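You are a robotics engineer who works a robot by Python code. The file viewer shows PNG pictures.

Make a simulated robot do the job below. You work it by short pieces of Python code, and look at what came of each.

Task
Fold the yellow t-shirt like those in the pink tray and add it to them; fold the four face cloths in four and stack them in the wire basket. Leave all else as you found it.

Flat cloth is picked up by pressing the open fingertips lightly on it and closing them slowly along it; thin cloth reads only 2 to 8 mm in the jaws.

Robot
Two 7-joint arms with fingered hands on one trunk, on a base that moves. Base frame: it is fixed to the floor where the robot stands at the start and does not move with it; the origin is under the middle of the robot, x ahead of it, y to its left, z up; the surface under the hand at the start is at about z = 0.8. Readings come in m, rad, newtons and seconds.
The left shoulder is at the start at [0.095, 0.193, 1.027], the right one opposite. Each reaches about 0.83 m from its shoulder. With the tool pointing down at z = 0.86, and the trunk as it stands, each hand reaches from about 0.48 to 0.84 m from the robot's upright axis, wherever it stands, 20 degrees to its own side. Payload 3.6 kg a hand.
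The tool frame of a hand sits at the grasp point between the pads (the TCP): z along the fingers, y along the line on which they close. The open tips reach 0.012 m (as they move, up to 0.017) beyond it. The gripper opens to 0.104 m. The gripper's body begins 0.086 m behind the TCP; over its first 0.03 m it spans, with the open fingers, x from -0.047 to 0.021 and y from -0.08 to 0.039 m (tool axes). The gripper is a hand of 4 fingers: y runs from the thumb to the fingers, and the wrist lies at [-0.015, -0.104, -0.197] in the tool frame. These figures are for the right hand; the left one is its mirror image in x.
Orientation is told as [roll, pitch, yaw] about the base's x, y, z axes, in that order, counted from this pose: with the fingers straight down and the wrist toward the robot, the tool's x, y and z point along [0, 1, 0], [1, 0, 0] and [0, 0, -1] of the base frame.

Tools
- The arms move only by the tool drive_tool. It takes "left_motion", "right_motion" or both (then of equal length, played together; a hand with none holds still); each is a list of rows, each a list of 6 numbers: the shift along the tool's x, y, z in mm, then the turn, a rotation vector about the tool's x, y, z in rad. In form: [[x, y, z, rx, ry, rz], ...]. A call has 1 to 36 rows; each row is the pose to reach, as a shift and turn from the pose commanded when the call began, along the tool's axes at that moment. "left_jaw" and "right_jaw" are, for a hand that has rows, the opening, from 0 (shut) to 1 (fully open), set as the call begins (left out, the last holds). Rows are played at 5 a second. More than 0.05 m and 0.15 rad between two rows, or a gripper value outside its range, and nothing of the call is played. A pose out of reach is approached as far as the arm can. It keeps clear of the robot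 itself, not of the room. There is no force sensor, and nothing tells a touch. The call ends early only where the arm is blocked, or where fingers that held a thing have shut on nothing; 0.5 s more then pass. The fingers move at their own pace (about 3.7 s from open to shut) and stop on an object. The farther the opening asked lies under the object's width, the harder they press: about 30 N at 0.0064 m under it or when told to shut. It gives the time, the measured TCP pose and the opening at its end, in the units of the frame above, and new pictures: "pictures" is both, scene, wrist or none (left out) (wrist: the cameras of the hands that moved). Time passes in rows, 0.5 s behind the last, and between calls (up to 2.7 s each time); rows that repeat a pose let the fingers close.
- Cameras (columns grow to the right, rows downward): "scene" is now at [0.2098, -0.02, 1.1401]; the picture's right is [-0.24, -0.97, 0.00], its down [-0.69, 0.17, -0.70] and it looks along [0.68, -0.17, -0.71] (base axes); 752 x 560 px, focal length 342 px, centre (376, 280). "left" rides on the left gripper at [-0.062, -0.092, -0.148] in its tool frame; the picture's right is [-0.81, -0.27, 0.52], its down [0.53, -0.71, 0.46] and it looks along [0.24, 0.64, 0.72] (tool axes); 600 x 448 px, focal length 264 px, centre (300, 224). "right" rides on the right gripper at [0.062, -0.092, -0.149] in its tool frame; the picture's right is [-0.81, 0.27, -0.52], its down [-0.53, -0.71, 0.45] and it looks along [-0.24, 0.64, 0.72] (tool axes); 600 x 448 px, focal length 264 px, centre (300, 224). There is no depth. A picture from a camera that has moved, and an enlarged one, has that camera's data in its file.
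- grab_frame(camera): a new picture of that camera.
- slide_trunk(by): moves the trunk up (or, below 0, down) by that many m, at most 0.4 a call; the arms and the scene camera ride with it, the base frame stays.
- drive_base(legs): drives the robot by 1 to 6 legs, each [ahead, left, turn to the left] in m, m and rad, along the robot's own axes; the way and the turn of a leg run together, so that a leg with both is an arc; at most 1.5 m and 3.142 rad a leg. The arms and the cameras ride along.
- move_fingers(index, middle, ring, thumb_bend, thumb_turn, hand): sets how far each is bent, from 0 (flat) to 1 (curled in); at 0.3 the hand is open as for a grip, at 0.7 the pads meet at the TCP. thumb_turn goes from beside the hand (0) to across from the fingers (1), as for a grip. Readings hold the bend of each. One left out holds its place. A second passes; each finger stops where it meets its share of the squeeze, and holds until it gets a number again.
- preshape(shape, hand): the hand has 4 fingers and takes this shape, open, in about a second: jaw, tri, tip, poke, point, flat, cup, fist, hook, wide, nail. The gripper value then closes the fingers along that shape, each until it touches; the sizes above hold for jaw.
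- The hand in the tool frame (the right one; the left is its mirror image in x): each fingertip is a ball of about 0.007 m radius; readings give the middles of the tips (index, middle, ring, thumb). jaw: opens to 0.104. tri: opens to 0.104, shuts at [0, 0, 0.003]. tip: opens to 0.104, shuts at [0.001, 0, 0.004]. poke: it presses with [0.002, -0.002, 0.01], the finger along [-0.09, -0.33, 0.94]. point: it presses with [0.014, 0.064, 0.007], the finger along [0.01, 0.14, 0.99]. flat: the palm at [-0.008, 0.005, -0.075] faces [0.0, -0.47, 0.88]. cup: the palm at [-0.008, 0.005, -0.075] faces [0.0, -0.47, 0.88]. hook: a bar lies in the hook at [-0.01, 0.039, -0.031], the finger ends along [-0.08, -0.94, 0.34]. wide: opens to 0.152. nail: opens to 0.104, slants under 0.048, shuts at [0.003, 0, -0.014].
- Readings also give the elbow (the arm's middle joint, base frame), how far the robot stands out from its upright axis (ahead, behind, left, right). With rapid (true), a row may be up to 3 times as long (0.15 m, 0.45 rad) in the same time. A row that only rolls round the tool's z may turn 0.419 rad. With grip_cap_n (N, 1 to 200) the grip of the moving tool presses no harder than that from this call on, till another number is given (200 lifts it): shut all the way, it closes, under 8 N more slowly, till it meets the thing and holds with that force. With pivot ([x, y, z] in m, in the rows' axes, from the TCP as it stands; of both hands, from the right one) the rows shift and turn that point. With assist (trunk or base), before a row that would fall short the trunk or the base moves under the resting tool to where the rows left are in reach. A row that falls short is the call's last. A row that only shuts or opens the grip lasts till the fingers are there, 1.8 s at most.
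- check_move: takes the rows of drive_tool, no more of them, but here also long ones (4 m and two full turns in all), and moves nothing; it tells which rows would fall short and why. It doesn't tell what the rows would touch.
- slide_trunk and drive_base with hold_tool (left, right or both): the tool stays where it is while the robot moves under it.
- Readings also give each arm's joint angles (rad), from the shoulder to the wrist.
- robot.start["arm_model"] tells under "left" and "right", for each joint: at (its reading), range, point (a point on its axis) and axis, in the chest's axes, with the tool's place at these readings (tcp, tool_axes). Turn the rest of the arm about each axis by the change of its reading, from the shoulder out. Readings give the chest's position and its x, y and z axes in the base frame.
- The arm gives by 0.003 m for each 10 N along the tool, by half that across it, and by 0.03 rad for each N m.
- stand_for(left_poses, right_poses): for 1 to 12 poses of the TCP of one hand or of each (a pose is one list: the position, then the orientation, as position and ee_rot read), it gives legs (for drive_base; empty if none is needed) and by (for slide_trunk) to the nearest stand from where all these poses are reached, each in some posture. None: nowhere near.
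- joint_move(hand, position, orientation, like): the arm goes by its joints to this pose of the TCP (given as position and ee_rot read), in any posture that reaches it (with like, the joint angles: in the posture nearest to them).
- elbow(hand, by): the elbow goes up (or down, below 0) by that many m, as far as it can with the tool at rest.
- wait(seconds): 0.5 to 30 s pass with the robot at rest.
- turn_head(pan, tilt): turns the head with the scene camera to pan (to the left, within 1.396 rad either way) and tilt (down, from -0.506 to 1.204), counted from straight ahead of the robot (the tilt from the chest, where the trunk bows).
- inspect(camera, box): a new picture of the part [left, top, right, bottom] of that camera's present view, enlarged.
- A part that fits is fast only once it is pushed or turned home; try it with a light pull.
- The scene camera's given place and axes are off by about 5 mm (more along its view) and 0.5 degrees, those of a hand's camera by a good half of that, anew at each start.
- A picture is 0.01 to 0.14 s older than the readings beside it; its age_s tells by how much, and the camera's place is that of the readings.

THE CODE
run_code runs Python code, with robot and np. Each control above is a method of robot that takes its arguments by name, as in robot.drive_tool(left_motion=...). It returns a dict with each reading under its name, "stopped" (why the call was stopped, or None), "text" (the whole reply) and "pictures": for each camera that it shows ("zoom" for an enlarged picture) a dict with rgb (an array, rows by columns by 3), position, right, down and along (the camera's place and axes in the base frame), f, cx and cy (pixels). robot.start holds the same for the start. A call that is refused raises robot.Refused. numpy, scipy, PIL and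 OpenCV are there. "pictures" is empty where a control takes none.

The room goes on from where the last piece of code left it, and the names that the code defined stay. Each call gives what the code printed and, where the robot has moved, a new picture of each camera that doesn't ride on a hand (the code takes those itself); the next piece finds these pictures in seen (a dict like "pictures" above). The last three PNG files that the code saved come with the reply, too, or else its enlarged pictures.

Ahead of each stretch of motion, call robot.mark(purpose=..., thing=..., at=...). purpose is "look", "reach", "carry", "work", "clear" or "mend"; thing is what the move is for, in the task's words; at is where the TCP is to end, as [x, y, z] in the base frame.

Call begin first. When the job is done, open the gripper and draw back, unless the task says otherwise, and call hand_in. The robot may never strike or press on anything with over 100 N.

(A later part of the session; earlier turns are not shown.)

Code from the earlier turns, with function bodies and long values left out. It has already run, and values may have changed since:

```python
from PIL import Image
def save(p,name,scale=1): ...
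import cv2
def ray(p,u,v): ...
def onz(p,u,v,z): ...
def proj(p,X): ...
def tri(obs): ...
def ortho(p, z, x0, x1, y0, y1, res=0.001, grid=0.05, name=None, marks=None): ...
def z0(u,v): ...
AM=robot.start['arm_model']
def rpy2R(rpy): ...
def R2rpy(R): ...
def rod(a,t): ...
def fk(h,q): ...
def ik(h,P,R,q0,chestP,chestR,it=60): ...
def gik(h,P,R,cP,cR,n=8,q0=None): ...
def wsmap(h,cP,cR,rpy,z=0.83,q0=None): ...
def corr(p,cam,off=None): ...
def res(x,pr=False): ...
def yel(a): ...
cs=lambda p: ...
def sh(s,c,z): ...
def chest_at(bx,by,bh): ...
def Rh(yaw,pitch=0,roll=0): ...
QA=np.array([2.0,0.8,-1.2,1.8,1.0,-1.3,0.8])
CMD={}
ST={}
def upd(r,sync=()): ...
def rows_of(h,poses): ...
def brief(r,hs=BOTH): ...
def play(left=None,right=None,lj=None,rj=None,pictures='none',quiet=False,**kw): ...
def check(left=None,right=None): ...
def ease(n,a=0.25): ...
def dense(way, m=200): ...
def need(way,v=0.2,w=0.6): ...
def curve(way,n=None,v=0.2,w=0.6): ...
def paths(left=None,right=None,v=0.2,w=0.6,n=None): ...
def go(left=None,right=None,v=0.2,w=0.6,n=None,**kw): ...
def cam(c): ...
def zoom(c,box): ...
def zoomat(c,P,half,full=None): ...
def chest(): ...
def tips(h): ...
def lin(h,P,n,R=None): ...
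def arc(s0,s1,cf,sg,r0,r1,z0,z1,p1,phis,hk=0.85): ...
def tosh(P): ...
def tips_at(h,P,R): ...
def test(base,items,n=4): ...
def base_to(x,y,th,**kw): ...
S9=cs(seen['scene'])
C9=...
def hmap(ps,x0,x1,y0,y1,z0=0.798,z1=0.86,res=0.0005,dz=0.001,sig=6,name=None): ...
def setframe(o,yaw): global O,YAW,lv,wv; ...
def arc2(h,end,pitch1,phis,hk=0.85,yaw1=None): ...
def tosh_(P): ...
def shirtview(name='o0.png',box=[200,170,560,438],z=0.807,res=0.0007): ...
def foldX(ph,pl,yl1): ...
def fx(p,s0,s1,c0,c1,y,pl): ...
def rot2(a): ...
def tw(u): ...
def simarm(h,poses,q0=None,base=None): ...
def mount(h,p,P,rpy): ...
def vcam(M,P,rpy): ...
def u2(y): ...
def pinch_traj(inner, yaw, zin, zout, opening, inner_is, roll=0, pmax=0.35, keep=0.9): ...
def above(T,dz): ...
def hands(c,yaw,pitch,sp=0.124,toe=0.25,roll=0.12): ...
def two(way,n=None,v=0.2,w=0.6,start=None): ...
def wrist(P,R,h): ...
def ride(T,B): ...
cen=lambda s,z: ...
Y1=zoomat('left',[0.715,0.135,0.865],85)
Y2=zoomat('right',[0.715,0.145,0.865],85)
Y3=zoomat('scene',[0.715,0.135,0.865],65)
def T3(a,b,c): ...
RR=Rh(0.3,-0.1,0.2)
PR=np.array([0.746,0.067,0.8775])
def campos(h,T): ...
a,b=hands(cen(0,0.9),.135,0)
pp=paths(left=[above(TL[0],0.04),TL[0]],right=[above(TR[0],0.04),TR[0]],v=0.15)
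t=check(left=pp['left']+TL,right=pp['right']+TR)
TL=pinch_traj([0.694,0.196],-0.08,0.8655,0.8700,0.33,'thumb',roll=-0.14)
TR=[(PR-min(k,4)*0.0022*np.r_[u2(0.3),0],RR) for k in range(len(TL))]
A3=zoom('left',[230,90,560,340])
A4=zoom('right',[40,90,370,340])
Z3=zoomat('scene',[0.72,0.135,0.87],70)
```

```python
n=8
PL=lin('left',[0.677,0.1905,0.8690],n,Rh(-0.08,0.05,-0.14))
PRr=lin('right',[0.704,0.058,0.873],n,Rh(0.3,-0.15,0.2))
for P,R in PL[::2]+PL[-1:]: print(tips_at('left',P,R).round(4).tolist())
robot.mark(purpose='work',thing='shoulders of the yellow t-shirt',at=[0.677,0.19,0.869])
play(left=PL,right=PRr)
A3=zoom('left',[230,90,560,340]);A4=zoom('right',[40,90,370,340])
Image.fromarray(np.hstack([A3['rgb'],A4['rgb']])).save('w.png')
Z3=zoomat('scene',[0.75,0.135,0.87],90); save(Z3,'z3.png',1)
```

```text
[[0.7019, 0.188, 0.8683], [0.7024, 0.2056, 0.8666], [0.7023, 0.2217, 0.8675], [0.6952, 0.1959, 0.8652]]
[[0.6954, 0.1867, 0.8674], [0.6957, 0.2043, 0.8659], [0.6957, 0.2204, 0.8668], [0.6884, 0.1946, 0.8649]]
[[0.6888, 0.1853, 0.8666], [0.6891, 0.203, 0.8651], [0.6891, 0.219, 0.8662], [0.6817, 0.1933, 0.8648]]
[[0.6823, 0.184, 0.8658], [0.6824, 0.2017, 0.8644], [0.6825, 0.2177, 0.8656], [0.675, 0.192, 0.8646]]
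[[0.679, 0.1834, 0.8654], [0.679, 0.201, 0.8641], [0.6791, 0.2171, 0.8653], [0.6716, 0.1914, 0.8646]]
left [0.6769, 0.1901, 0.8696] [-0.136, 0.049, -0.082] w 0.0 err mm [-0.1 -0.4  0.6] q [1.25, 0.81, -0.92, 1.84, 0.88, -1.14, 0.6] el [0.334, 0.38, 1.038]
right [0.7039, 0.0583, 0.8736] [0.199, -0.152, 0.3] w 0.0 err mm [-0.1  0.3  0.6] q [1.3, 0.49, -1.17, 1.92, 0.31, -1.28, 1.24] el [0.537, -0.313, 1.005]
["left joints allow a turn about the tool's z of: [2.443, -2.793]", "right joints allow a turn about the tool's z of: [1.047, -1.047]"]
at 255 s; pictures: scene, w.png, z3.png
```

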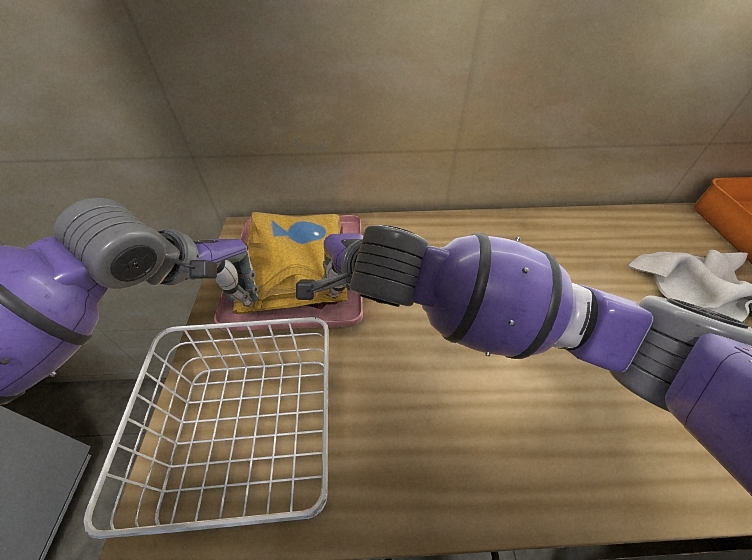

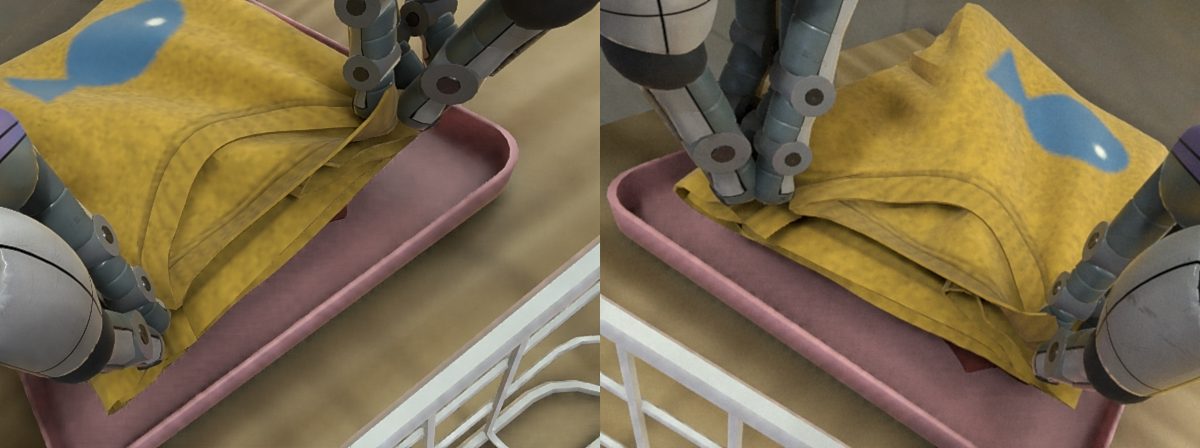

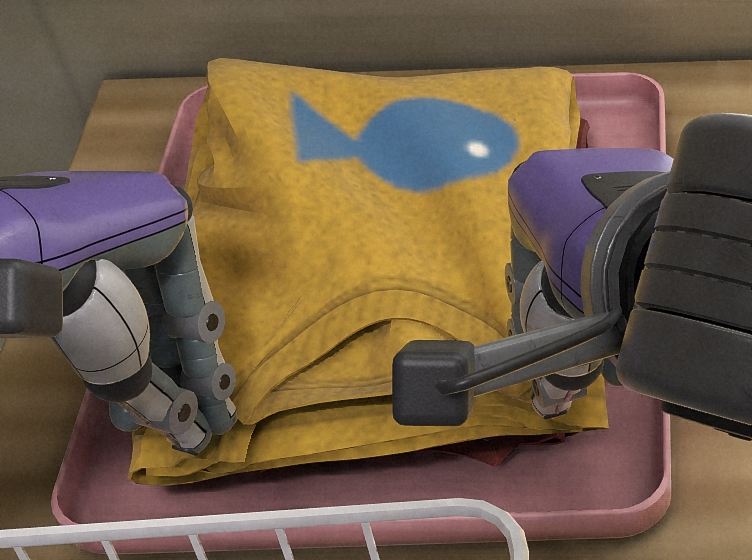

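```python
Rr=lambda p:Rh(0.3,p,0.2)
PRr=[(np.array(P),Rr(p)) for P,p in[([0.704,0.058,0.873],-0.15),([0.703,0.058,0.873],-0.13),([0.700,0.057,0.8735],-0.09),([0.696,0.056,0.874],-0.03),([0.691,0.0545,0.875],0.04),([0.686,0.053,0.877],0.10),([0.682,0.052,0.881],0.15),([0.681,0.051,0.893],0.18)]]
PL=[(np.array([0.677,0.1905,z]),Rh(-0.08,p,-0.14)) for z,p in[(0.871,.05),(0.874,.06),(0.878,.07),(0.883,.08),(0.889,.09),(0.896,.1),(0.904,.1),(0.913,.1)]]
a,b=hands(cen(-0.12,1.0),.135,0.0,sp=0.22)
n=7
PL+=curve([PL[-1],a],n);PRr+=curve([PRr[-1],(np.array([0.685,0.04,0.94]),Rr(0.12)),b],n)
t=check(left=PL,right=PRr)
if 'short' not in t:
    robot.mark(purpose='clear',thing='folded yellow t-shirt',at=a[0].round(3).tolist())
    play(left=PL,right=PRr,lj=0.15,rj=0.22)
    Z1=zoomat('left',[0.78,0.15,0.865],125);Z2=zoomat('right',[0.78,0.15,0.865],125)
    Image.fromarray(np.hstack([Z1['rgb'],Z2['rgb']])).save('w.png')
    Z3=zoomat('scene',[0.78,0.15,0.87],90); save(Z3,'z3.png',1)
    Zh,cf=hmap([Z2,Z1,Z3],0.64,0.94,0.02,0.28,z0=0.82,z1=0.91,name='h.png')
```

```text
check: every row is in reach
left fingertips at the last pose, as now bent (base frame): [[0.668, 0.239, 0.997], [0.668, 0.257, 0.995], [0.669, 0.273, 0.997], [0.661, 0.247, 0.996]]
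right fingertips at the last pose, as now bent (base frame): [[0.698, 0.036, 0.996], [0.703, 0.019, 0.995], [0.705, 0.003, 0.997], [0.687, 0.025, 0.996]]
left [0.6653, 0.246, 0.9999] [-0.122, 0.0, -0.113] w 0.0172 err mm [-0.5  0.2 -0.1] q [1.43, 0.98, -0.77, 1.92, 1.17, -1.3, 0.47] el [0.32, 0.414, 1.097]
right [0.695, 0.0278, 1.0006] [0.119, -0.002, 0.384] w 0.0218 err mm [-0.4 -0.1  0.6] q [1.58, 0.51, -1.01, 2.0, 0.78, -1.62, 1.06] el [0.578, -0.31, 1.077]
["left joints allow a turn about the tool's z of: [2.967, -2.793]", "right joints allow a turn about the tool's z of: [2.443, -3.665]"]
at 261 s; pictures: scene, w.png, z3.png, h.png
```

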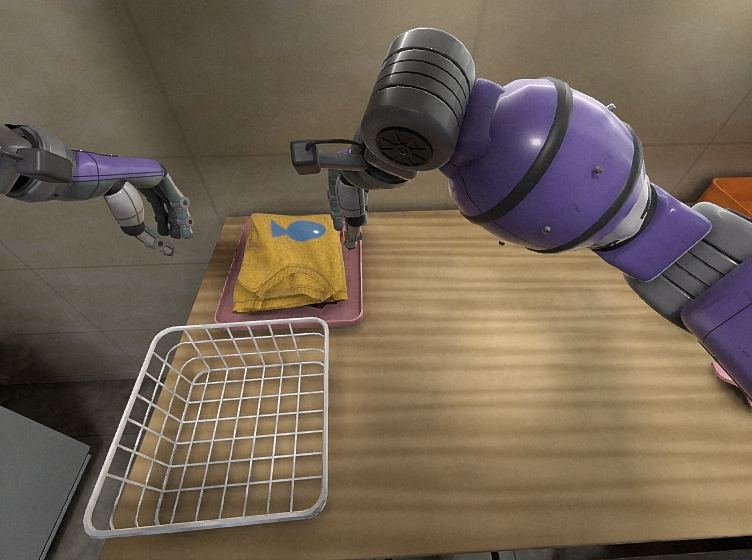

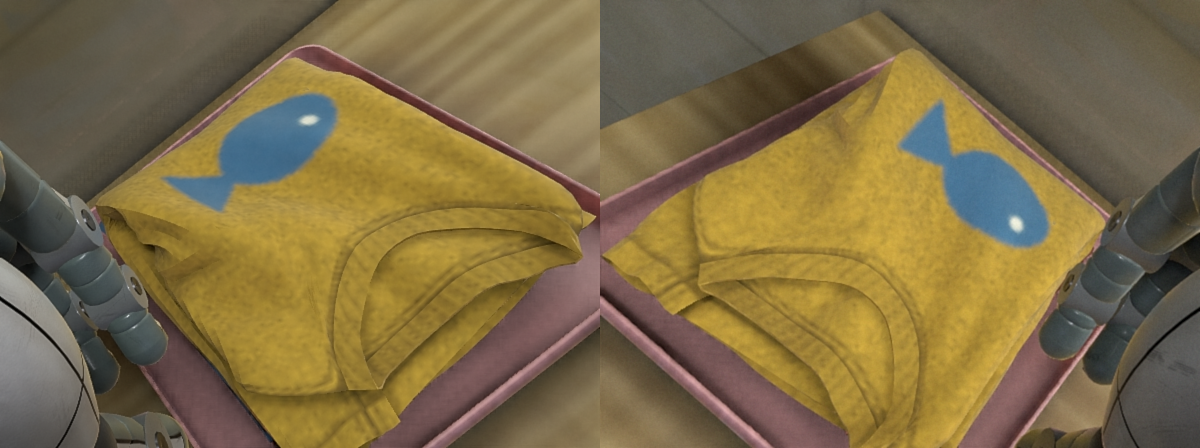

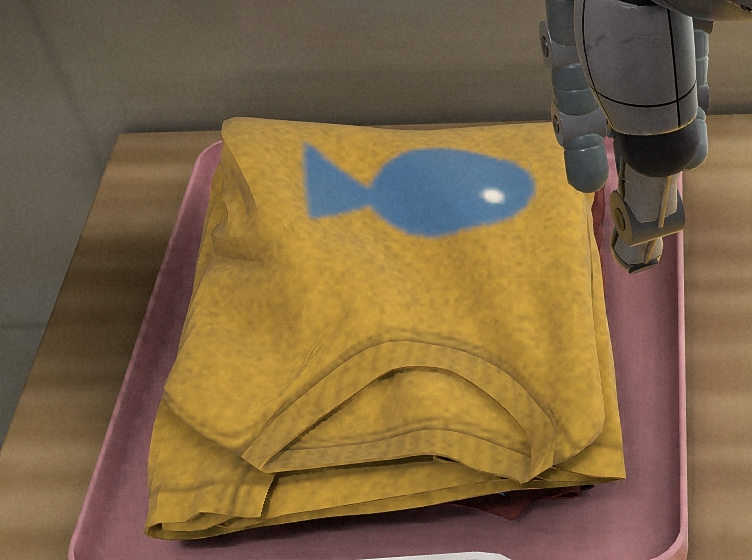

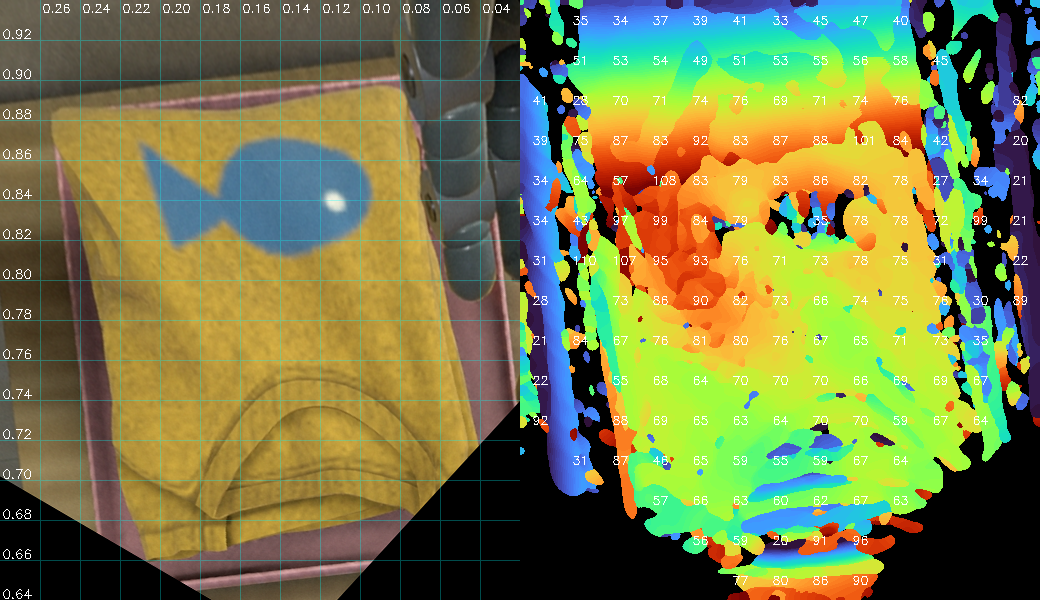

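```python
print('FL top',tri([(Z3,226,121),(Z1,101,207),(Z2,303,50)]))
print('tail',tri([(Z3,304,144),(Z1,166,177),(Z2,342,99)]))
print('tail2',tri([(Z3,311,218),(Z1,222,212),(Z2,300,147)]))
print('eye',tri([(Z3,493,196),(Z1,309,120),(Z2,416,224)]))
print('FR',tri([(Z1,292,58),(Z2,503,222)]))
Y1=zoomat('left',[0.83,0.22,0.875],50);save(Y1,'y1.png',1.5)
```

```text
FL top (array([0.85512474, 0.23620205, 0.88989974]), [0.0033, 0.0011, 0.0024])
tail (array([0.84566901, 0.1951914 , 0.88965841]), [0.0002, 0.0005, 0.0007])
tail2 (array([0.80237772, 0.18146047, 0.88498939]), [0.0003, 0.0002, 0.0002])
eye (array([0.8294777 , 0.10903889, 0.87806544]), [0.0006, 0.0002, 0.0007])
FR (array([0.89663953, 0.0807534 , 0.86417992]), [0.001, 0.001])
at 261 s; pictures: y1.png
```

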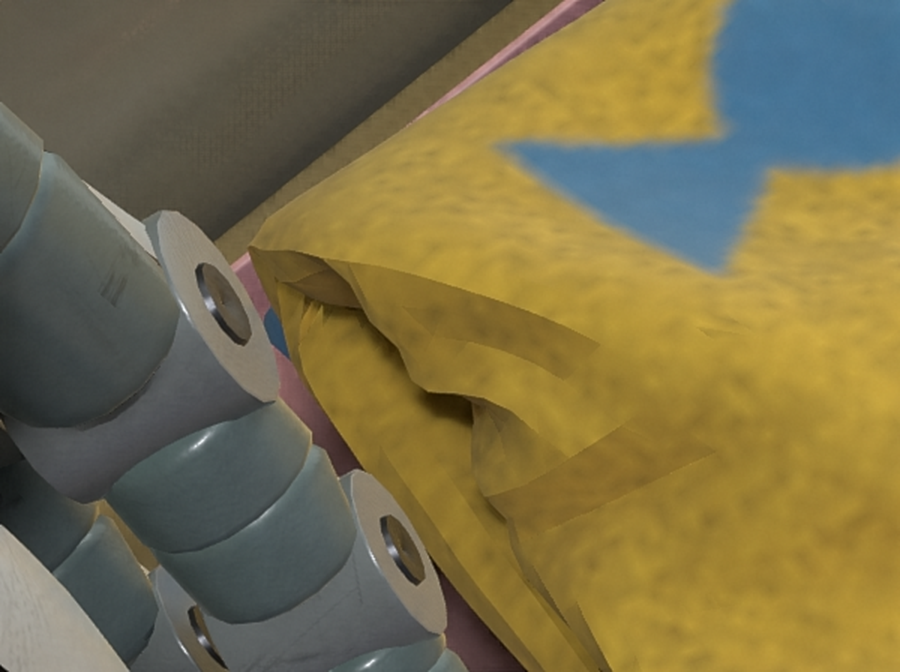

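```python
a=(np.array([0.815,0.209,0.857]),Rh(-0.1,0.0,-0.14)); b=(np.array([0.839,0.098,0.857]),Rh(0.42,0.0,0.16))
print(np.linalg.norm(campos('left',a)-campos('right',b)))
pp=paths(left=[above((a[0]-[0.012,0,0],a[1]),0.065),above((a[0]-[0.003,0,0],a[1]),0.03),a],right=[above((b[0]-[0.012,0,0],b[1]),0.065),above((b[0]-[0.002,0,0],b[1]),0.03),b],v=0.15)
pp={h:pp[h]+[pp[h][-1]]*3 for h in pp}
t=check(**pp)
if 'short' not in t:
    robot.mark(purpose='work',thing='fold of the yellow t-shirt',at=a[0].round(3).tolist())
    play(**pp,lj=0.4,rj=0.4)
    Z3=zoomat('scene',[0.78,0.15,0.87],90); save(Z3,'z0.png',1)
    a2,b2=hands(cen(-0.11,1.0),.135,0.0,sp=0.24)
    robot.mark(purpose='clear',thing='folded yellow t-shirt',at=a2[0].round(3).tolist())
    go(left=[above(a,0.055),a2],right=[above(b,0.055),b2],v=0.2)
    Z1=zoomat('left',[0.78,0.15,0.865],125);Z2=zoomat('right',[0.78,0.15,0.865],125)
    Image.fromarray(np.hstack([Z1['rgb'],Z2['rgb']])).save('w.png')
    Z3=zoomat('scene',[0.78,0.15,0.87],90)
    Zh,cf=hmap([Z2,Z1,Z3],0.64,0.94,0.02,0.28,z0=0.82,z1=0.91,name='h.png')
```

```text
0.08524868480576347
check: every row is in reach
left fingertips at the last pose, as now bent (base frame): [[0.829, 0.201, 0.854], [0.831, 0.218, 0.852], [0.833, 0.235, 0.854], [0.799, 0.21, 0.855]]
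right fingertips at the last pose, as now bent (base frame): [[0.852, 0.111, 0.854], [0.86, 0.096, 0.852], [0.867, 0.081, 0.853], [0.82, 0.09, 0.854]]
left [0.8157, 0.2089, 0.8653] [-0.134, -0.016, -0.099] w 0.0402 err mm [ 0.7 -0.1  8.3] q [1.47, 0.47, -0.93, 1.13, 0.99, -0.98, 0.19] el [0.43, 0.309, 1.049]
right [0.8381, 0.0989, 0.8652] [0.159, -0.011, 0.424] w 0.0402 err mm [-0.9  0.9  8.2] q [1.55, 0.18, -1.1, 1.04, 0.74, -0.99, 0.65] el [0.575, -0.207, 1.056]
["left joints allow a turn about the tool's z of: [0.698, -1.571]", "right joints allow a turn about the tool's z of: [1.047, -0.698]"]
left [0.6746, 0.257, 1.0004] [-0.126, 0.002, -0.113] w 0.0413 err mm [ 0.2 -0.1  0.4] q [1.44, 0.96, -0.77, 1.86, 1.19, -1.3, 0.42] el [0.323, 0.413, 1.098]
right [0.7063, 0.0192, 0.9999] [0.12, 0.0, 0.387] w 0.0406 err mm [-0.4 -0.1 -0.1] q [1.57, 0.53, -1.0, 1.98, 0.79, -1.58, 1.03] el [0.576, -0.318, 1.079]
["left joints allow a turn about the tool's z of: [2.094, -2.967]", "right joints allow a turn about the tool's z of: [2.269, -3.491]"]
at 267 s; pictures: scene, z0.png, w.png, h.png
```

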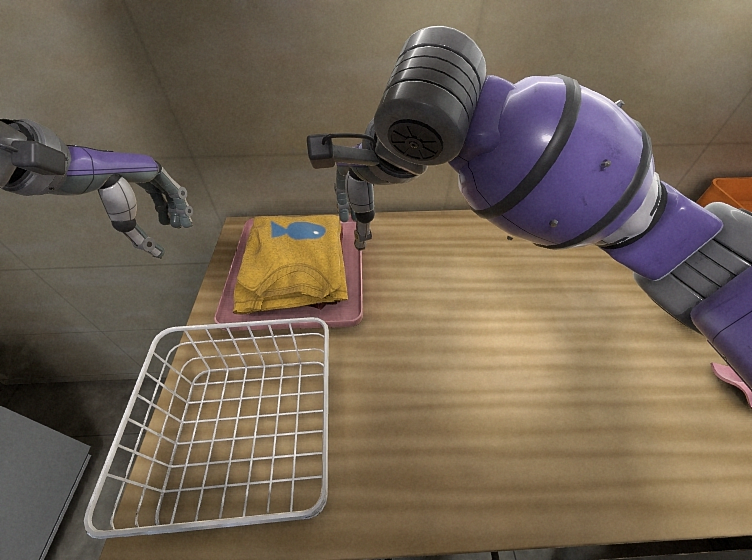

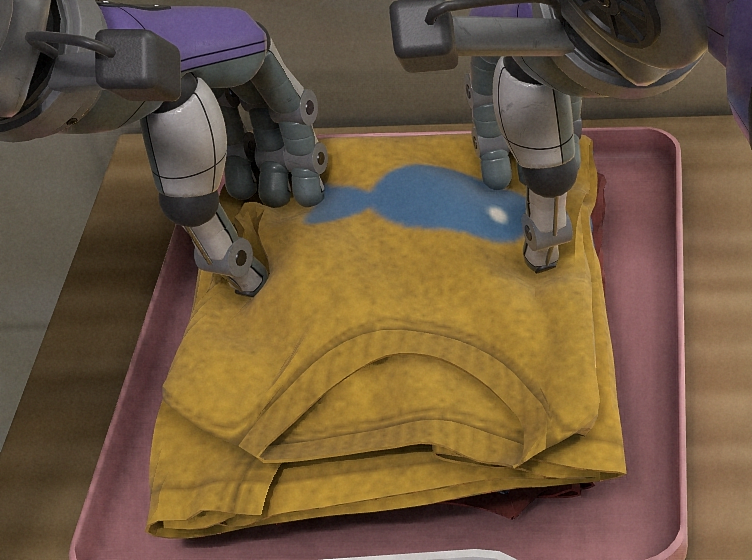

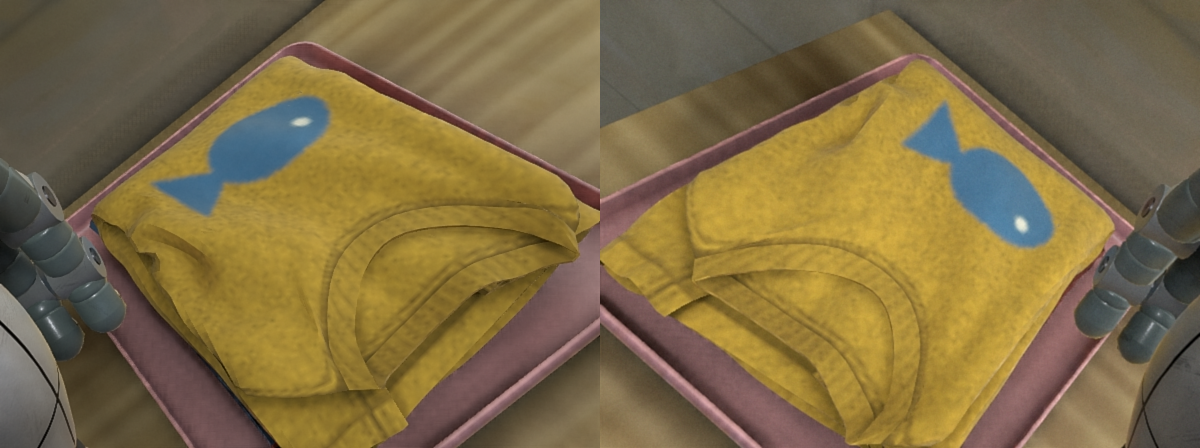

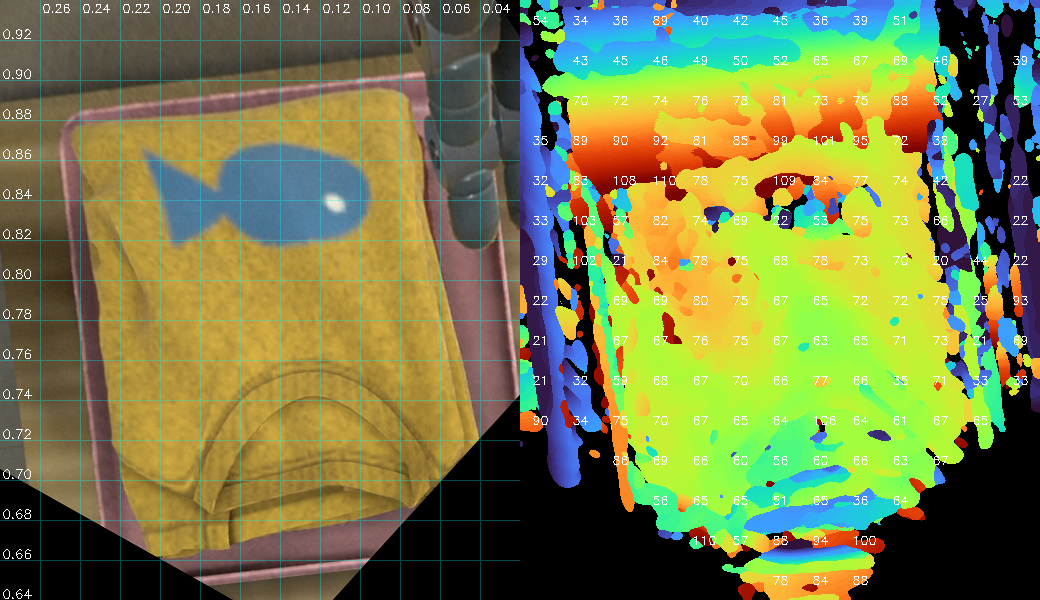

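```python
save(S9,'s9.png',1.5)
Image.fromarray(np.hstack([C9['white']['rgb'],C9['pink']['rgb']])).save('c1.png')
Image.fromarray(np.hstack([C9['purple']['rgb'],C9['orange']['rgb']])).save('c2.png')
print(S9['position'])
```

```text
[ 0.35479222 -0.28143446  1.30087571]
at 267 s; pictures: s9.png, c1.png, c2.png
```

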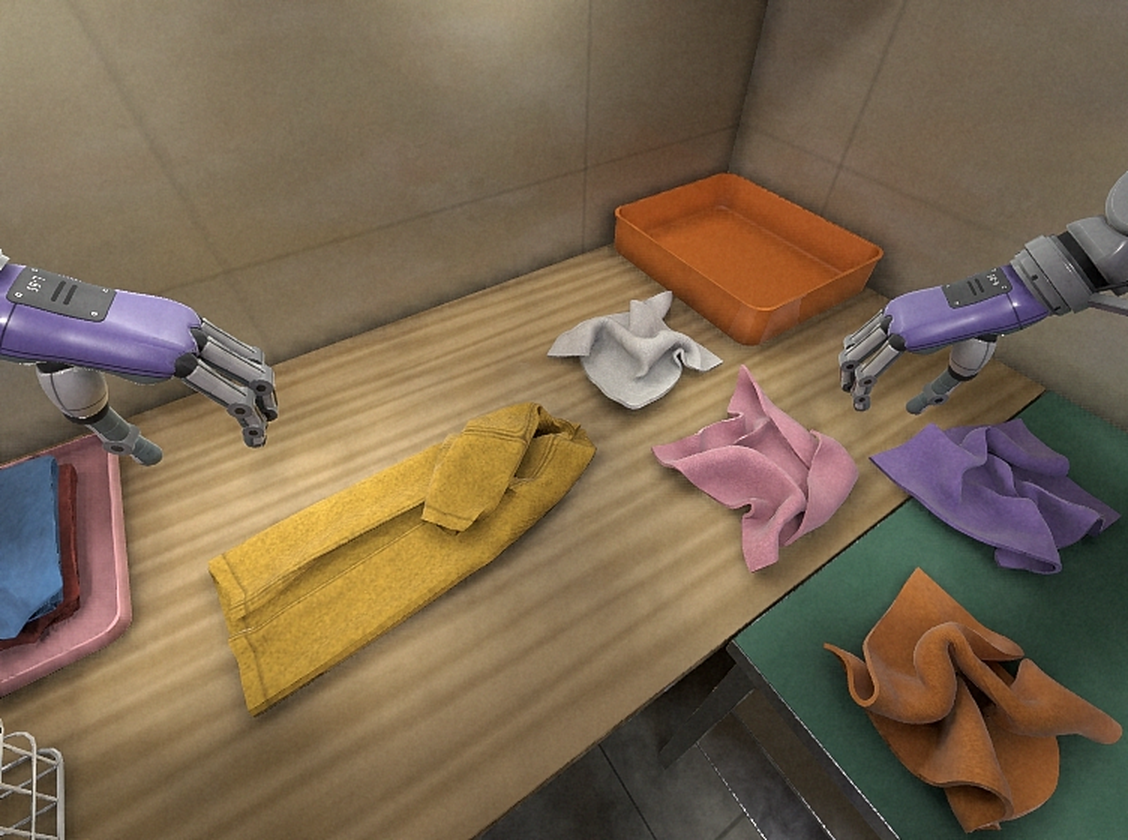

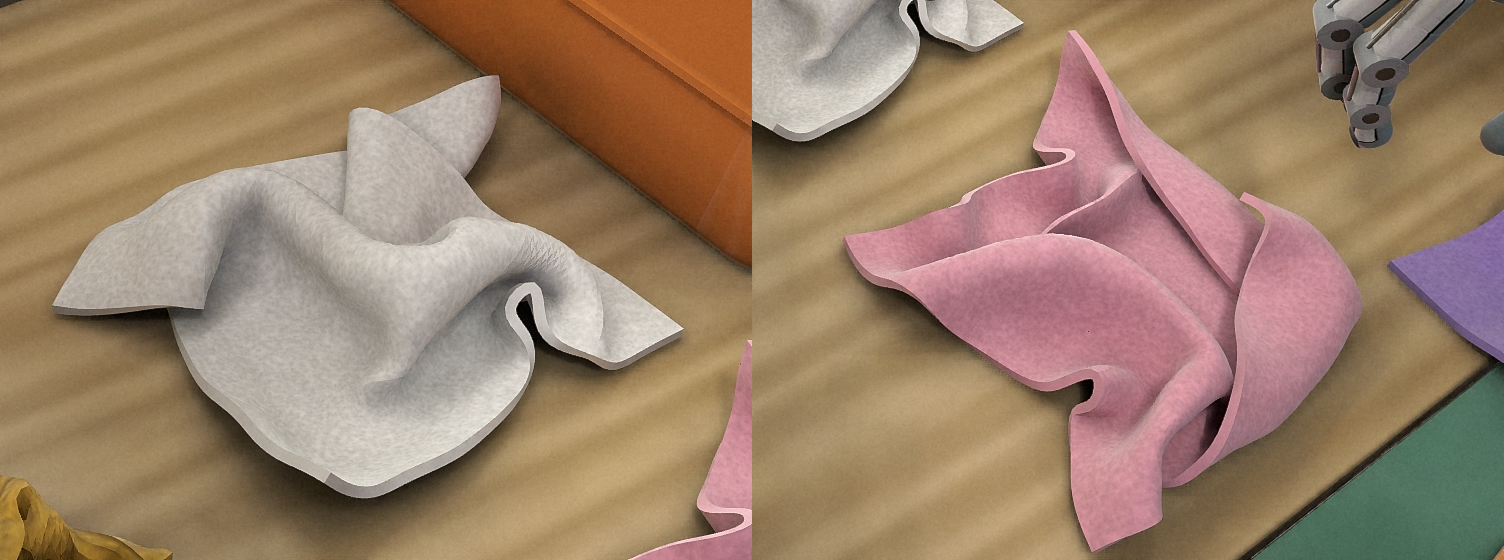

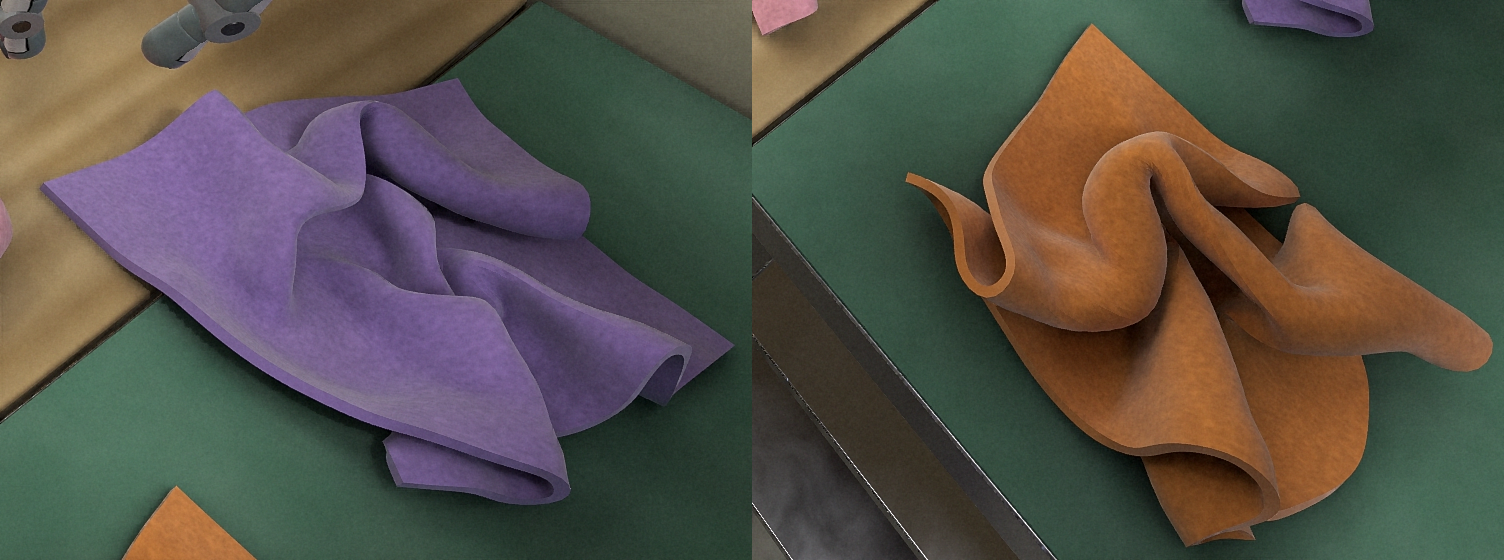

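```python
PICS={}
for k,v in list(globals().items()):
    if isinstance(v,dict) and 'rgb' in v and 'position' in v: PICS[k]=v
    elif isinstance(v,dict):
        for kk,vv in v.items():
            if isinstance(vv,dict) and 'rgb' in vv and 'position' in vv and k!='PICS': PICS[k+'.'+str(kk)]=vv
for k,p in PICS.items():
    H,W=p['rgb'].shape[:2];vis=[]
    for nm,X,col in(('pink',[0.57,-0.65,0.82],0),('white',[0.81,-0.62,0.82],0),('orange',[0.30,-0.65,0.82],0),('purple',[0.44,-0.87,0.82],0)):
        if (np.array(X)-p['position'])@np.array(p['along'])<=0: continue
        u,v=proj(p,X)
        if 0<u<W and 0<v<H: vis.append((nm,p['rgb'][int(v),int(u)].tolist()))
    if vis: print(k,np.round(p['position'],3),round(p['f']),vis)
```

```text
seen.scene [ 0.353 -0.042  1.303] 342 [('white', [87, 85, 87])]
S0 [ 0.21 -0.02  1.14] 342 [('pink', [167, 108, 121]), ('white', [142, 136, 124])]
S1 [ 0.18  -0.071  1.148] 342 [('pink', [160, 100, 115]), ('white', [45, 45, 39]), ('orange', [151, 103, 73]), ('purple', [63, 50, 83])]
Rp [ 0.305 -0.24   1.12 ] 264 [('pink', [34, 40, 44]), ('white', [78, 68, 106]), ('purple', [46, 45, 51])]
S3 [ 0.139 -0.025  1.282] 342 [('pink', [168, 108, 122]), ('orange', [135, 90, 62]), ('purple', [78, 65, 100])]
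R3 [ 0.305 -0.24   1.29 ] 264 [('pink', [201, 149, 160]), ('white', [173, 172, 176]), ('purple', [65, 56, 84])]
S4 [ 0.252 -0.178  1.303] 342 [('pink', [197, 137, 147]), ('white', [175, 167, 159])]
R5 [ 0.362 -0.348  0.982] 264 [('pink', [44, 44, 44]), ('white', [87, 76, 118])]
S [ 0.361 -0.037  1.299] 342 [('white', [86, 72, 118])]
S9 [ 0.355 -0.281  1.301] 342 [('pink', [185, 132, 141]), ('white', [203, 196, 186]), ('orange', [60, 36, 24]), ('purple', [56, 46, 71])]
C9.white [ 0.355 -0.281  1.301] 1835 [('white', [202, 197, 184])]
C9.pink [ 0.355 -0.281  1.301] 1284 [('pink', [201, 157, 164])]
C9.purple [ 0.355 -0.281  1.301] 1407 [('purple', [69, 56, 83])]
C9.orange [ 0.355 -0.281  1.301] 1007 [('orange', [88, 56, 38])]
L [0.485 0.006 1.003] 264 [('pink', [153, 104, 118]), ('white', [124, 122, 112])]
at 267 s; pictures: none, as the robot has not moved
```

```python
def crop(p,X,half,out=500):
    u,v=proj(p,X);d=np.linalg.norm(np.array(X)-p['position']);a=(np.array(X)-p['position'])@np.array(p['along'])
    hp=half*p['f']/a;k=out/(2*hp)
    M=np.array([[k,0,-(u-hp)*k+0.5*k-0.5],[0,k,-(v-hp)*k+0.5*k-0.5]])
    q=dict(p);q['rgb']=cv2.warpAffine(np.ascontiguousarray(p['rgb']),M,(out,out),flags=cv2.INTER_CUBIC)
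    q['f']=p['f']*k;q['cx']=(p['cx']-(u-hp))*k;q['cy']=(p['cy']-(v-hp))*k
    return q
K=[crop(PICS[k],[0.57,-0.65,0.82],0.2) for k in('S1','S4','R3')]
Image.fromarray(np.hstack([k['rgb'] for k in K])).save('k.png')
K2=[crop(PICS[k],[0.81,-0.62,0.82],0.2) for k in('S0','S4','R3')]
Image.fromarray(np.hstack([k['rgb'] for k in K2])).save('k2.png')
print([list(PICS[k].keys()) for k in('S1','S4','R3','S9')])
```

```text
[['position', 'right', 'down', 'along', 'f', 'cx', 'cy', 'age_s', 'rgb'], ['position', 'right', 'down', 'along', 'f', 'cx', 'cy', 'age_s', 'rgb'], ['position', 'right', 'down', 'along', 'f', 'cx', 'cy', 'age_s', 'rgb'], ['position', 'right', 'down', 'along', 'f', 'cx', 'cy', 'age_s', 'rgb']]
at 267 s; pictures: k.png, k2.png
```

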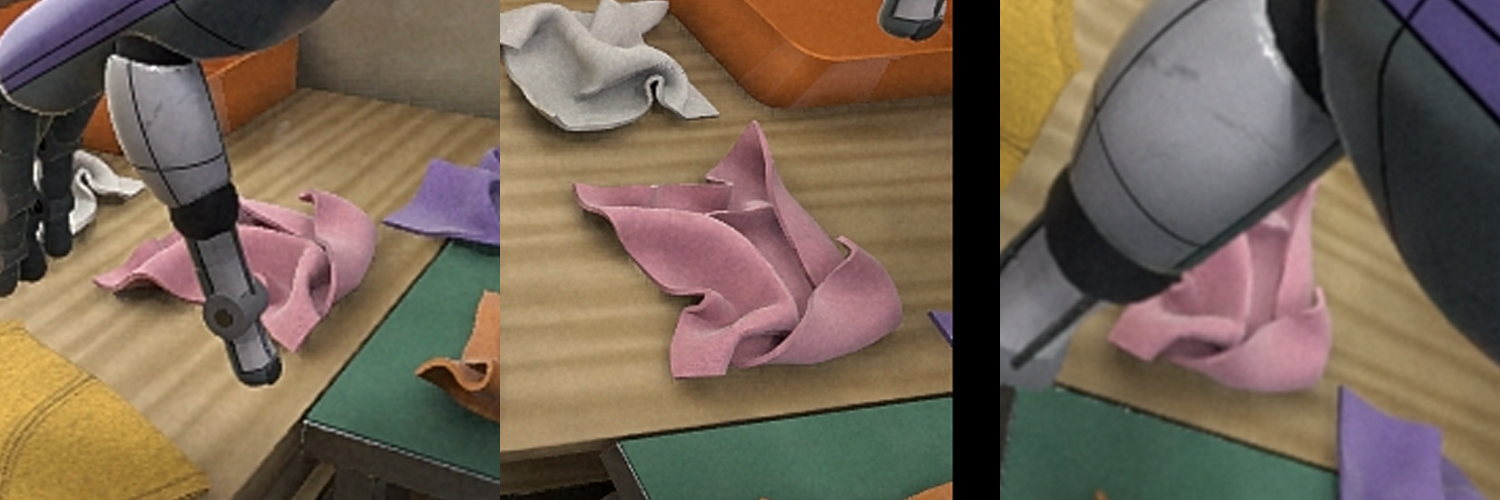

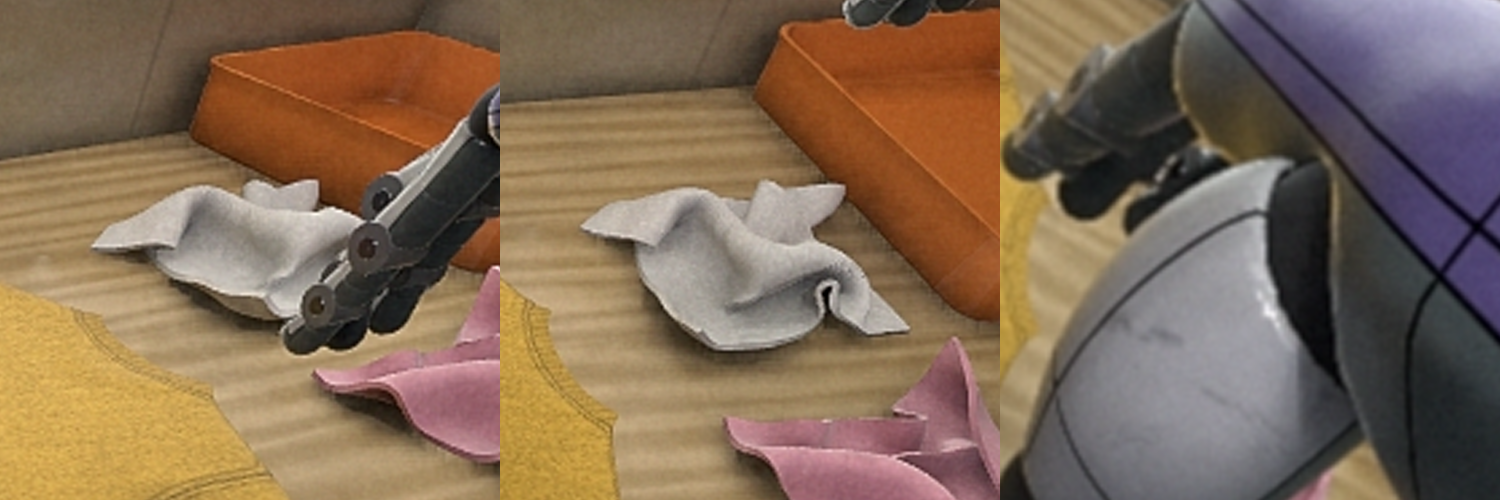

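```python
cp_=C9['pink'];cw=C9['white']
print('A',tri([(cp_,92,236),(K[1],73,184),(K[0],94,279)]))
print('B',tri([(cp_,339,550),(K[1],173,376),(K[0],294,351),(K[2],110,338)]))
print('C',tri([(cp_,321,30),(K[1],255,120)]))
print('D',tri([(cp_,491,194),(K[1],340,238),(K[0],301,193)]))
print('wL',tri([(cw,54,306),(K2[1],81,227),(K2[0],92,246)]))
print('wN',tri([(cw,331,475),(K2[1],203,332),(K2[0],264,297)]))
print('wR',tri([(cw,683,330),(K2[1],409,329)]))
print('wF',tri([(cw,498,76),(K2[1],344,185),(K2[0],318,180)]))
print(AM['left']['range'])
```

```text
A (array([ 0.64024802, -0.53807693,  0.8191206 ]), [0.0022, 0.0028, 0.0029])
B (array([ 0.46455117, -0.5436432 ,  0.81540972]), [0.0036, 0.0026, 0.0033, 0.0036])
C (array([ 0.68811553, -0.70190752,  0.84656034]), [0.0003, 0.0003])
D (array([ 0.55946882, -0.69623333,  0.85277491]), [0.0039, 0.0031, 0.0056])
wL (array([ 0.8343865 , -0.49127738,  0.82575178]), [0.0015, 0.0021, 0.0007])
wN (array([ 0.695202  , -0.53108744,  0.8464105 ]), [0.002, 0.0018, 0.0016])
wR (array([ 0.73300785, -0.71596116,  0.80782699]), [0.0005, 0.0005])
wF (array([ 0.85723278, -0.70423142,  0.84928234]), [0.0017, 0.0023, 0.0007])
[[-1.15192, 2.96706], [-0.40143, 2.56563], [-2.56563, 2.56563], [0.03491, 2.51327], [-2.86234, 2.86234], [-2.00713, 2.00713], [-3.00197, 3.00197]]
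at 267 s; pictures: none, as the robot has not moved
```

```python
print(QA)
A=np.array([0.632,-0.55,0.815]);B=np.array([0.478,-0.555,0.815]);C=np.array([0.675,-0.695,0.83])
for base in[(0.17,-0.24,0.0),(0.17,-0.23,-0.2),(0.18,-0.22,-0.35),(0.16,-0.2,-0.5),(0.13,-0.19,-0.7)]:
    print(base)
    print('  A',test(base,[('left',A,Rh(y)) for y in(-0.3,-0.8,-1.2,-1.57,-2.0)]))
    print('  B',test(base,[('right',B,Rh(y)) for y in(0.3,-0.3,-0.8,-1.2,-1.57)]))
    print('  C',test(base,[('right',C,Rh(y)) for y in(1.2,0.8,0.3,-0.3,-0.8)]))
im=ortho(cp_,0.818,0.42,0.74,-0.80,-0.48,res=0.0005,name='o.png')
```

```text
[ 2.   0.8 -1.2  1.8  1.  -1.3  0.8]
(0.17, -0.24, 0.0)
  A l X0.062 | l X0.005 | l X0.003 | l X0.024 | l X0.051
  B r ok2.3 | r ok2.5 | r X0.002 | r ok2.4 | r ok2.3
  C r ok0.8 | r ok1.1 | r ok1.4 | r ok1.7 | r ok1.7
(0.17, -0.23, -0.2)
  A l ok1.0 | l ok1.1 | l ok1.0 | l ok0.8 | l X0.009
  B r ok2.3 | r ok2.4 | r ok2.4 | r ok2.3 | r ok2.2
  C r X0.007 | r ok0.9 | r ok1.2 | r ok1.5 | r ok1.5
(0.18, -0.22, -0.35)
  A l ok1.2 | l ok1.3 | l ok1.2 | l ok1.1 | l ok0.7
  B r ok2.2 | r ok2.3 | r ok2.3 | r ok2.2 | r ok2.1
  C r X0.027 | r ok0.6 | r ok1.1 | r ok1.4 | r ok1.4
(0.16, -0.2, -0.5)
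  A l ok1.2 | l ok1.3 | l ok1.2 | l ok1.1 | l ok0.7
  B r ok2.0 | r ok2.1 | r ok2.1 | r ok2.1 | r ok1.9
  C r X0.073 | r X0.040 | r ok0.6 | r ok1.0 | r ok1.1
(0.13, -0.19, -0.7)
  A l ok1.3 | l ok1.4 | l ok1.3 | l ok1.2 | l ok0.9
  B r ok1.7 | r ok1.9 | r ok1.9 | r ok1.8 | r ok1.6
  C r X0.138 | r X0.103 | r X0.055 | r X0.029 | r X0.019
at 267 s; pictures: o.png
```

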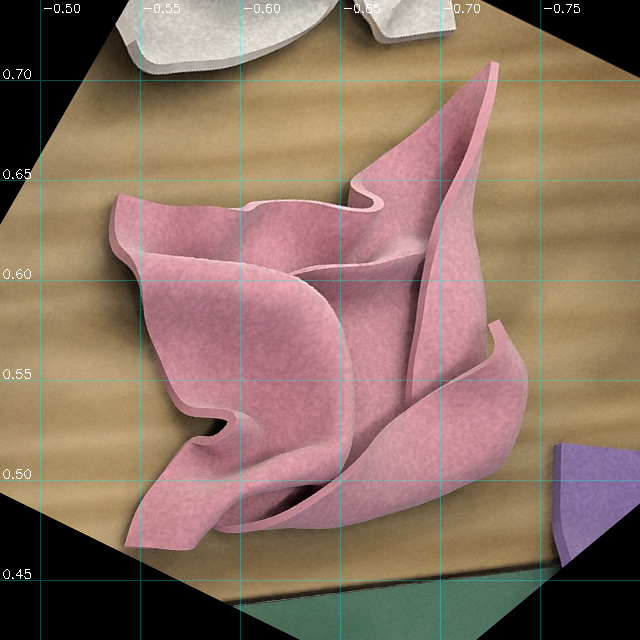

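```python
WB=(0.18,-0.22,-0.3)
bx,by,bh=ST['robot x, y, heading']
sL,sR=ride(CMD['left'],WB),ride(CMD['right'],WB);print(sL[0],sR[0],R2rpy(sL[1]),R2rpy(sR[1]))
def sim(h,start,way,q0=None,base=None,every=1,lab=''):
    q=np.array(ST[h+'_joint angles'] if q0 is None else q0);s=start
    for T in way:
        o=simarm(h,curve([s,T],10),q0=q,base=base);q=o[-1][0];s=T
        print(lab,h[0],np.round(T[0],3),np.round(R2rpy(T[1]),2),'maxerr %.4f'%max(e for _,e,_ in o),'q',q.round(2),'el',o[-1][2].round(3),'minelz %.3f'%min(el[2] for _,_,el in o))
    return q
P_=lambda x,y,z,yaw,p=0,r=0:(np.array([x,y,z]),Rh(yaw,p,r))
q=sim('left',sL,[P_(0.632,-0.55,0.9,-1.5,0,-0.1),P_(0.632,-0.55,0.812,-1.5,0,-0.1),P_(0.62,-0.3,0.95,-0.7),P_(0.58,-0.12,1.08,0,-0.3),P_(0.70,-0.12,0.93,0,-0.2),P_(0.53,-0.12,0.82,0,-0.3),P_(0.6,-0.1,0.9,-1.57),P_(0.6,-0.11,0.812,-1.57),P_(0.6,-0.24,0.93,-1.57),P_(0.6,-0.36,0.83,-1.57,0.3),P_(0.6,-0.3,1.0,-1.2),P_(0.45,0.13,1.05,0.15),P_(0.45,0.14,0.93,0.15),P_(0.55,0.15,0.83,0.15,0.2)],base=WB)
q=sim('right',sR,[P_(0.478,-0.555,0.9,-1.2,0,0.1),P_(0.478,-0.555,0.812,-1.2,0,0.1),P_(0.55,-0.5,0.95,-0.7),P_(0.58,-0.36,1.08,0,-0.3),P_(0.70,-0.36,0.93,0,-0.2),P_(0.53,-0.36,0.82,0,-0.3),P_(0.53,-0.6,0.95,0)],base=WB)
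```

```text
[ 0.76192341 -0.18350584  1.        ] [ 0.67156683 -0.40584722  1.        ] [-0.12   0.    -0.636] [ 0.12   0.    -0.136]
 l [ 0.632 -0.55   0.9  ] [-0.1  0.  -1.5] maxerr 0.0001 q [ 1.57 -0.03 -1.13  1.12  1.18 -1.12 -0.21] el [ 0.557 -0.174  1.065] minelz 1.055
 l [ 0.632 -0.55   0.812] [-0.1  0.  -1.5] maxerr 0.0002 q [ 1.45 -0.08 -1.17  0.93  1.17 -0.96 -0.37] el [ 0.535 -0.183  1.033] minelz 1.033
 l [ 0.62 -0.3   0.95] [ 0.   0.  -0.7] maxerr 0.0002 q [ 1.37  0.68 -1.01  2.27  0.71 -1.57  0.88] el [0.554 0.05  1.046] minelz 1.022
 l [ 0.58 -0.12  1.08] [ 0.  -0.3  0. ] maxerr 0.0879 q [ 2.94  0.98 -2.13  2.48  1.27 -1.51  1.73] el [0.495 0.141 1.336] minelz 1.048
 l [ 0.7  -0.12  0.93] [ 0.  -0.2  0. ] maxerr 0.0854 q [ 2.53  1.   -2.54  2.37  0.46 -1.23  2.02] el [0.535 0.137 1.259] minelz 1.259
 l [ 0.53 -0.12  0.82] [ 0.  -0.3  0. ] maxerr 0.0245 q [ 1.68  0.72 -2.54  2.48 -0.21 -1.98  2.44] el [0.567 0.065 1.087] minelz 1.087
 l [ 0.6 -0.1  0.9] [ 0.    0.   -1.57] maxerr 0.0315 q [ 2.35  1.45 -2.26  2.15  1.89 -0.74 -0.83] el [0.448 0.22  1.194] minelz 1.094
 l [ 0.6   -0.11   0.812] [ 0.    0.   -1.57] maxerr 0.0003 q [ 2.12  1.27 -2.33  2.02  1.91 -0.44 -0.96] el [0.491 0.191 1.182] minelz 1.182
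 l [ 0.6  -0.24  0.93] [ 0.    0.   -1.57] maxerr 0.0004 q [ 2.41  0.95 -2.26  2.16  1.71 -0.5  -0.25] el [0.551 0.119 1.249] minelz 1.184
 l [ 0.6  -0.36  0.83] [ 0.    0.3  -1.57] maxerr 0.0002 q [ 2.18  0.27 -2.25  1.72  1.59 -0.58  0.14] el [ 0.607 -0.085  1.221] minelz 1.221
 l [ 0.6 -0.3  1. ] [ 0.   0.  -1.2] maxerr 0.0004 q [ 2.59  0.75 -2.21  2.24  1.32 -0.6   0.72] el [0.56  0.07  1.308] minelz 1.227
 l [0.45 0.13 1.05] [0.   0.   0.15] maxerr 0.0862 q [ 2.9   2.53 -1.35  2.48  1.54 -1.98  0.26] el [0.206 0.186 1.014] minelz 1.014
 l [0.45 0.14 0.93] [0.   0.   0.15] maxerr 0.0689 q [ 0.82  2.46 -1.75  2.48 -1.13 -0.43  2.96] el [0.281 0.179 1.4  ] minelz 1.001
 l [0.55 0.15 0.83] [-0.    0.2   0.15] maxerr 0.0306 q [ 0.13  2.14 -0.96  2.23 -0.3  -0.43  2.6 ] el [0.438 0.19  1.328] minelz 1.328
 r [ 0.478 -0.555  0.9  ] [ 0.1  0.  -1.2] maxerr 0.0006 q [ 1.31  1.04 -1.23  2.48  0.54 -1.98  2.14] el [ 0.245 -0.709  1.08 ] minelz 1.046
 r [ 0.478 -0.555  0.812] [ 0.1  0.  -1.2] maxerr 0.0003 q [ 1.17  1.   -1.37  2.32  0.3  -1.79  2.19] el [ 0.234 -0.697  1.05 ] minelz 1.050
 r [ 0.55 -0.5   0.95] [ 0.   0.  -0.7] maxerr 0.0004 q [ 1.55  0.85 -1.23  2.37  0.68 -1.89  1.66] el [ 0.316 -0.69   1.097] minelz 1.052
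 r [ 0.58 -0.36  1.08] [ 0.  -0.3  0. ] maxerr 0.0035 q [ 1.86  0.61 -1.2   2.48  0.74 -1.73  1.35] el [ 0.395 -0.651  1.157] minelz 1.098
 r [ 0.7  -0.36  0.93] [ 0.  -0.2  0. ] maxerr 0.0005 q [ 1.64  0.49 -1.42  1.94  0.47 -1.28  1.19] el [ 0.404 -0.619  1.088] minelz 1.088
 r [ 0.53 -0.36  0.82] [ 0.  -0.3  0. ] maxerr 0.0002 q [ 1.24  0.73 -1.7   2.34 -0.25 -1.38  1.48] el [ 0.295 -0.652  1.011] minelz 1.011
 r [ 0.53 -0.6   0.95] [0. 0. 0.] maxerr 0.0005 q [ 1.81  1.42 -1.5   2.25  1.07 -0.94  0.68] el [ 0.164 -0.735  1.178] minelz 1.020
at 267 s; pictures: none, as the robot has not moved
```

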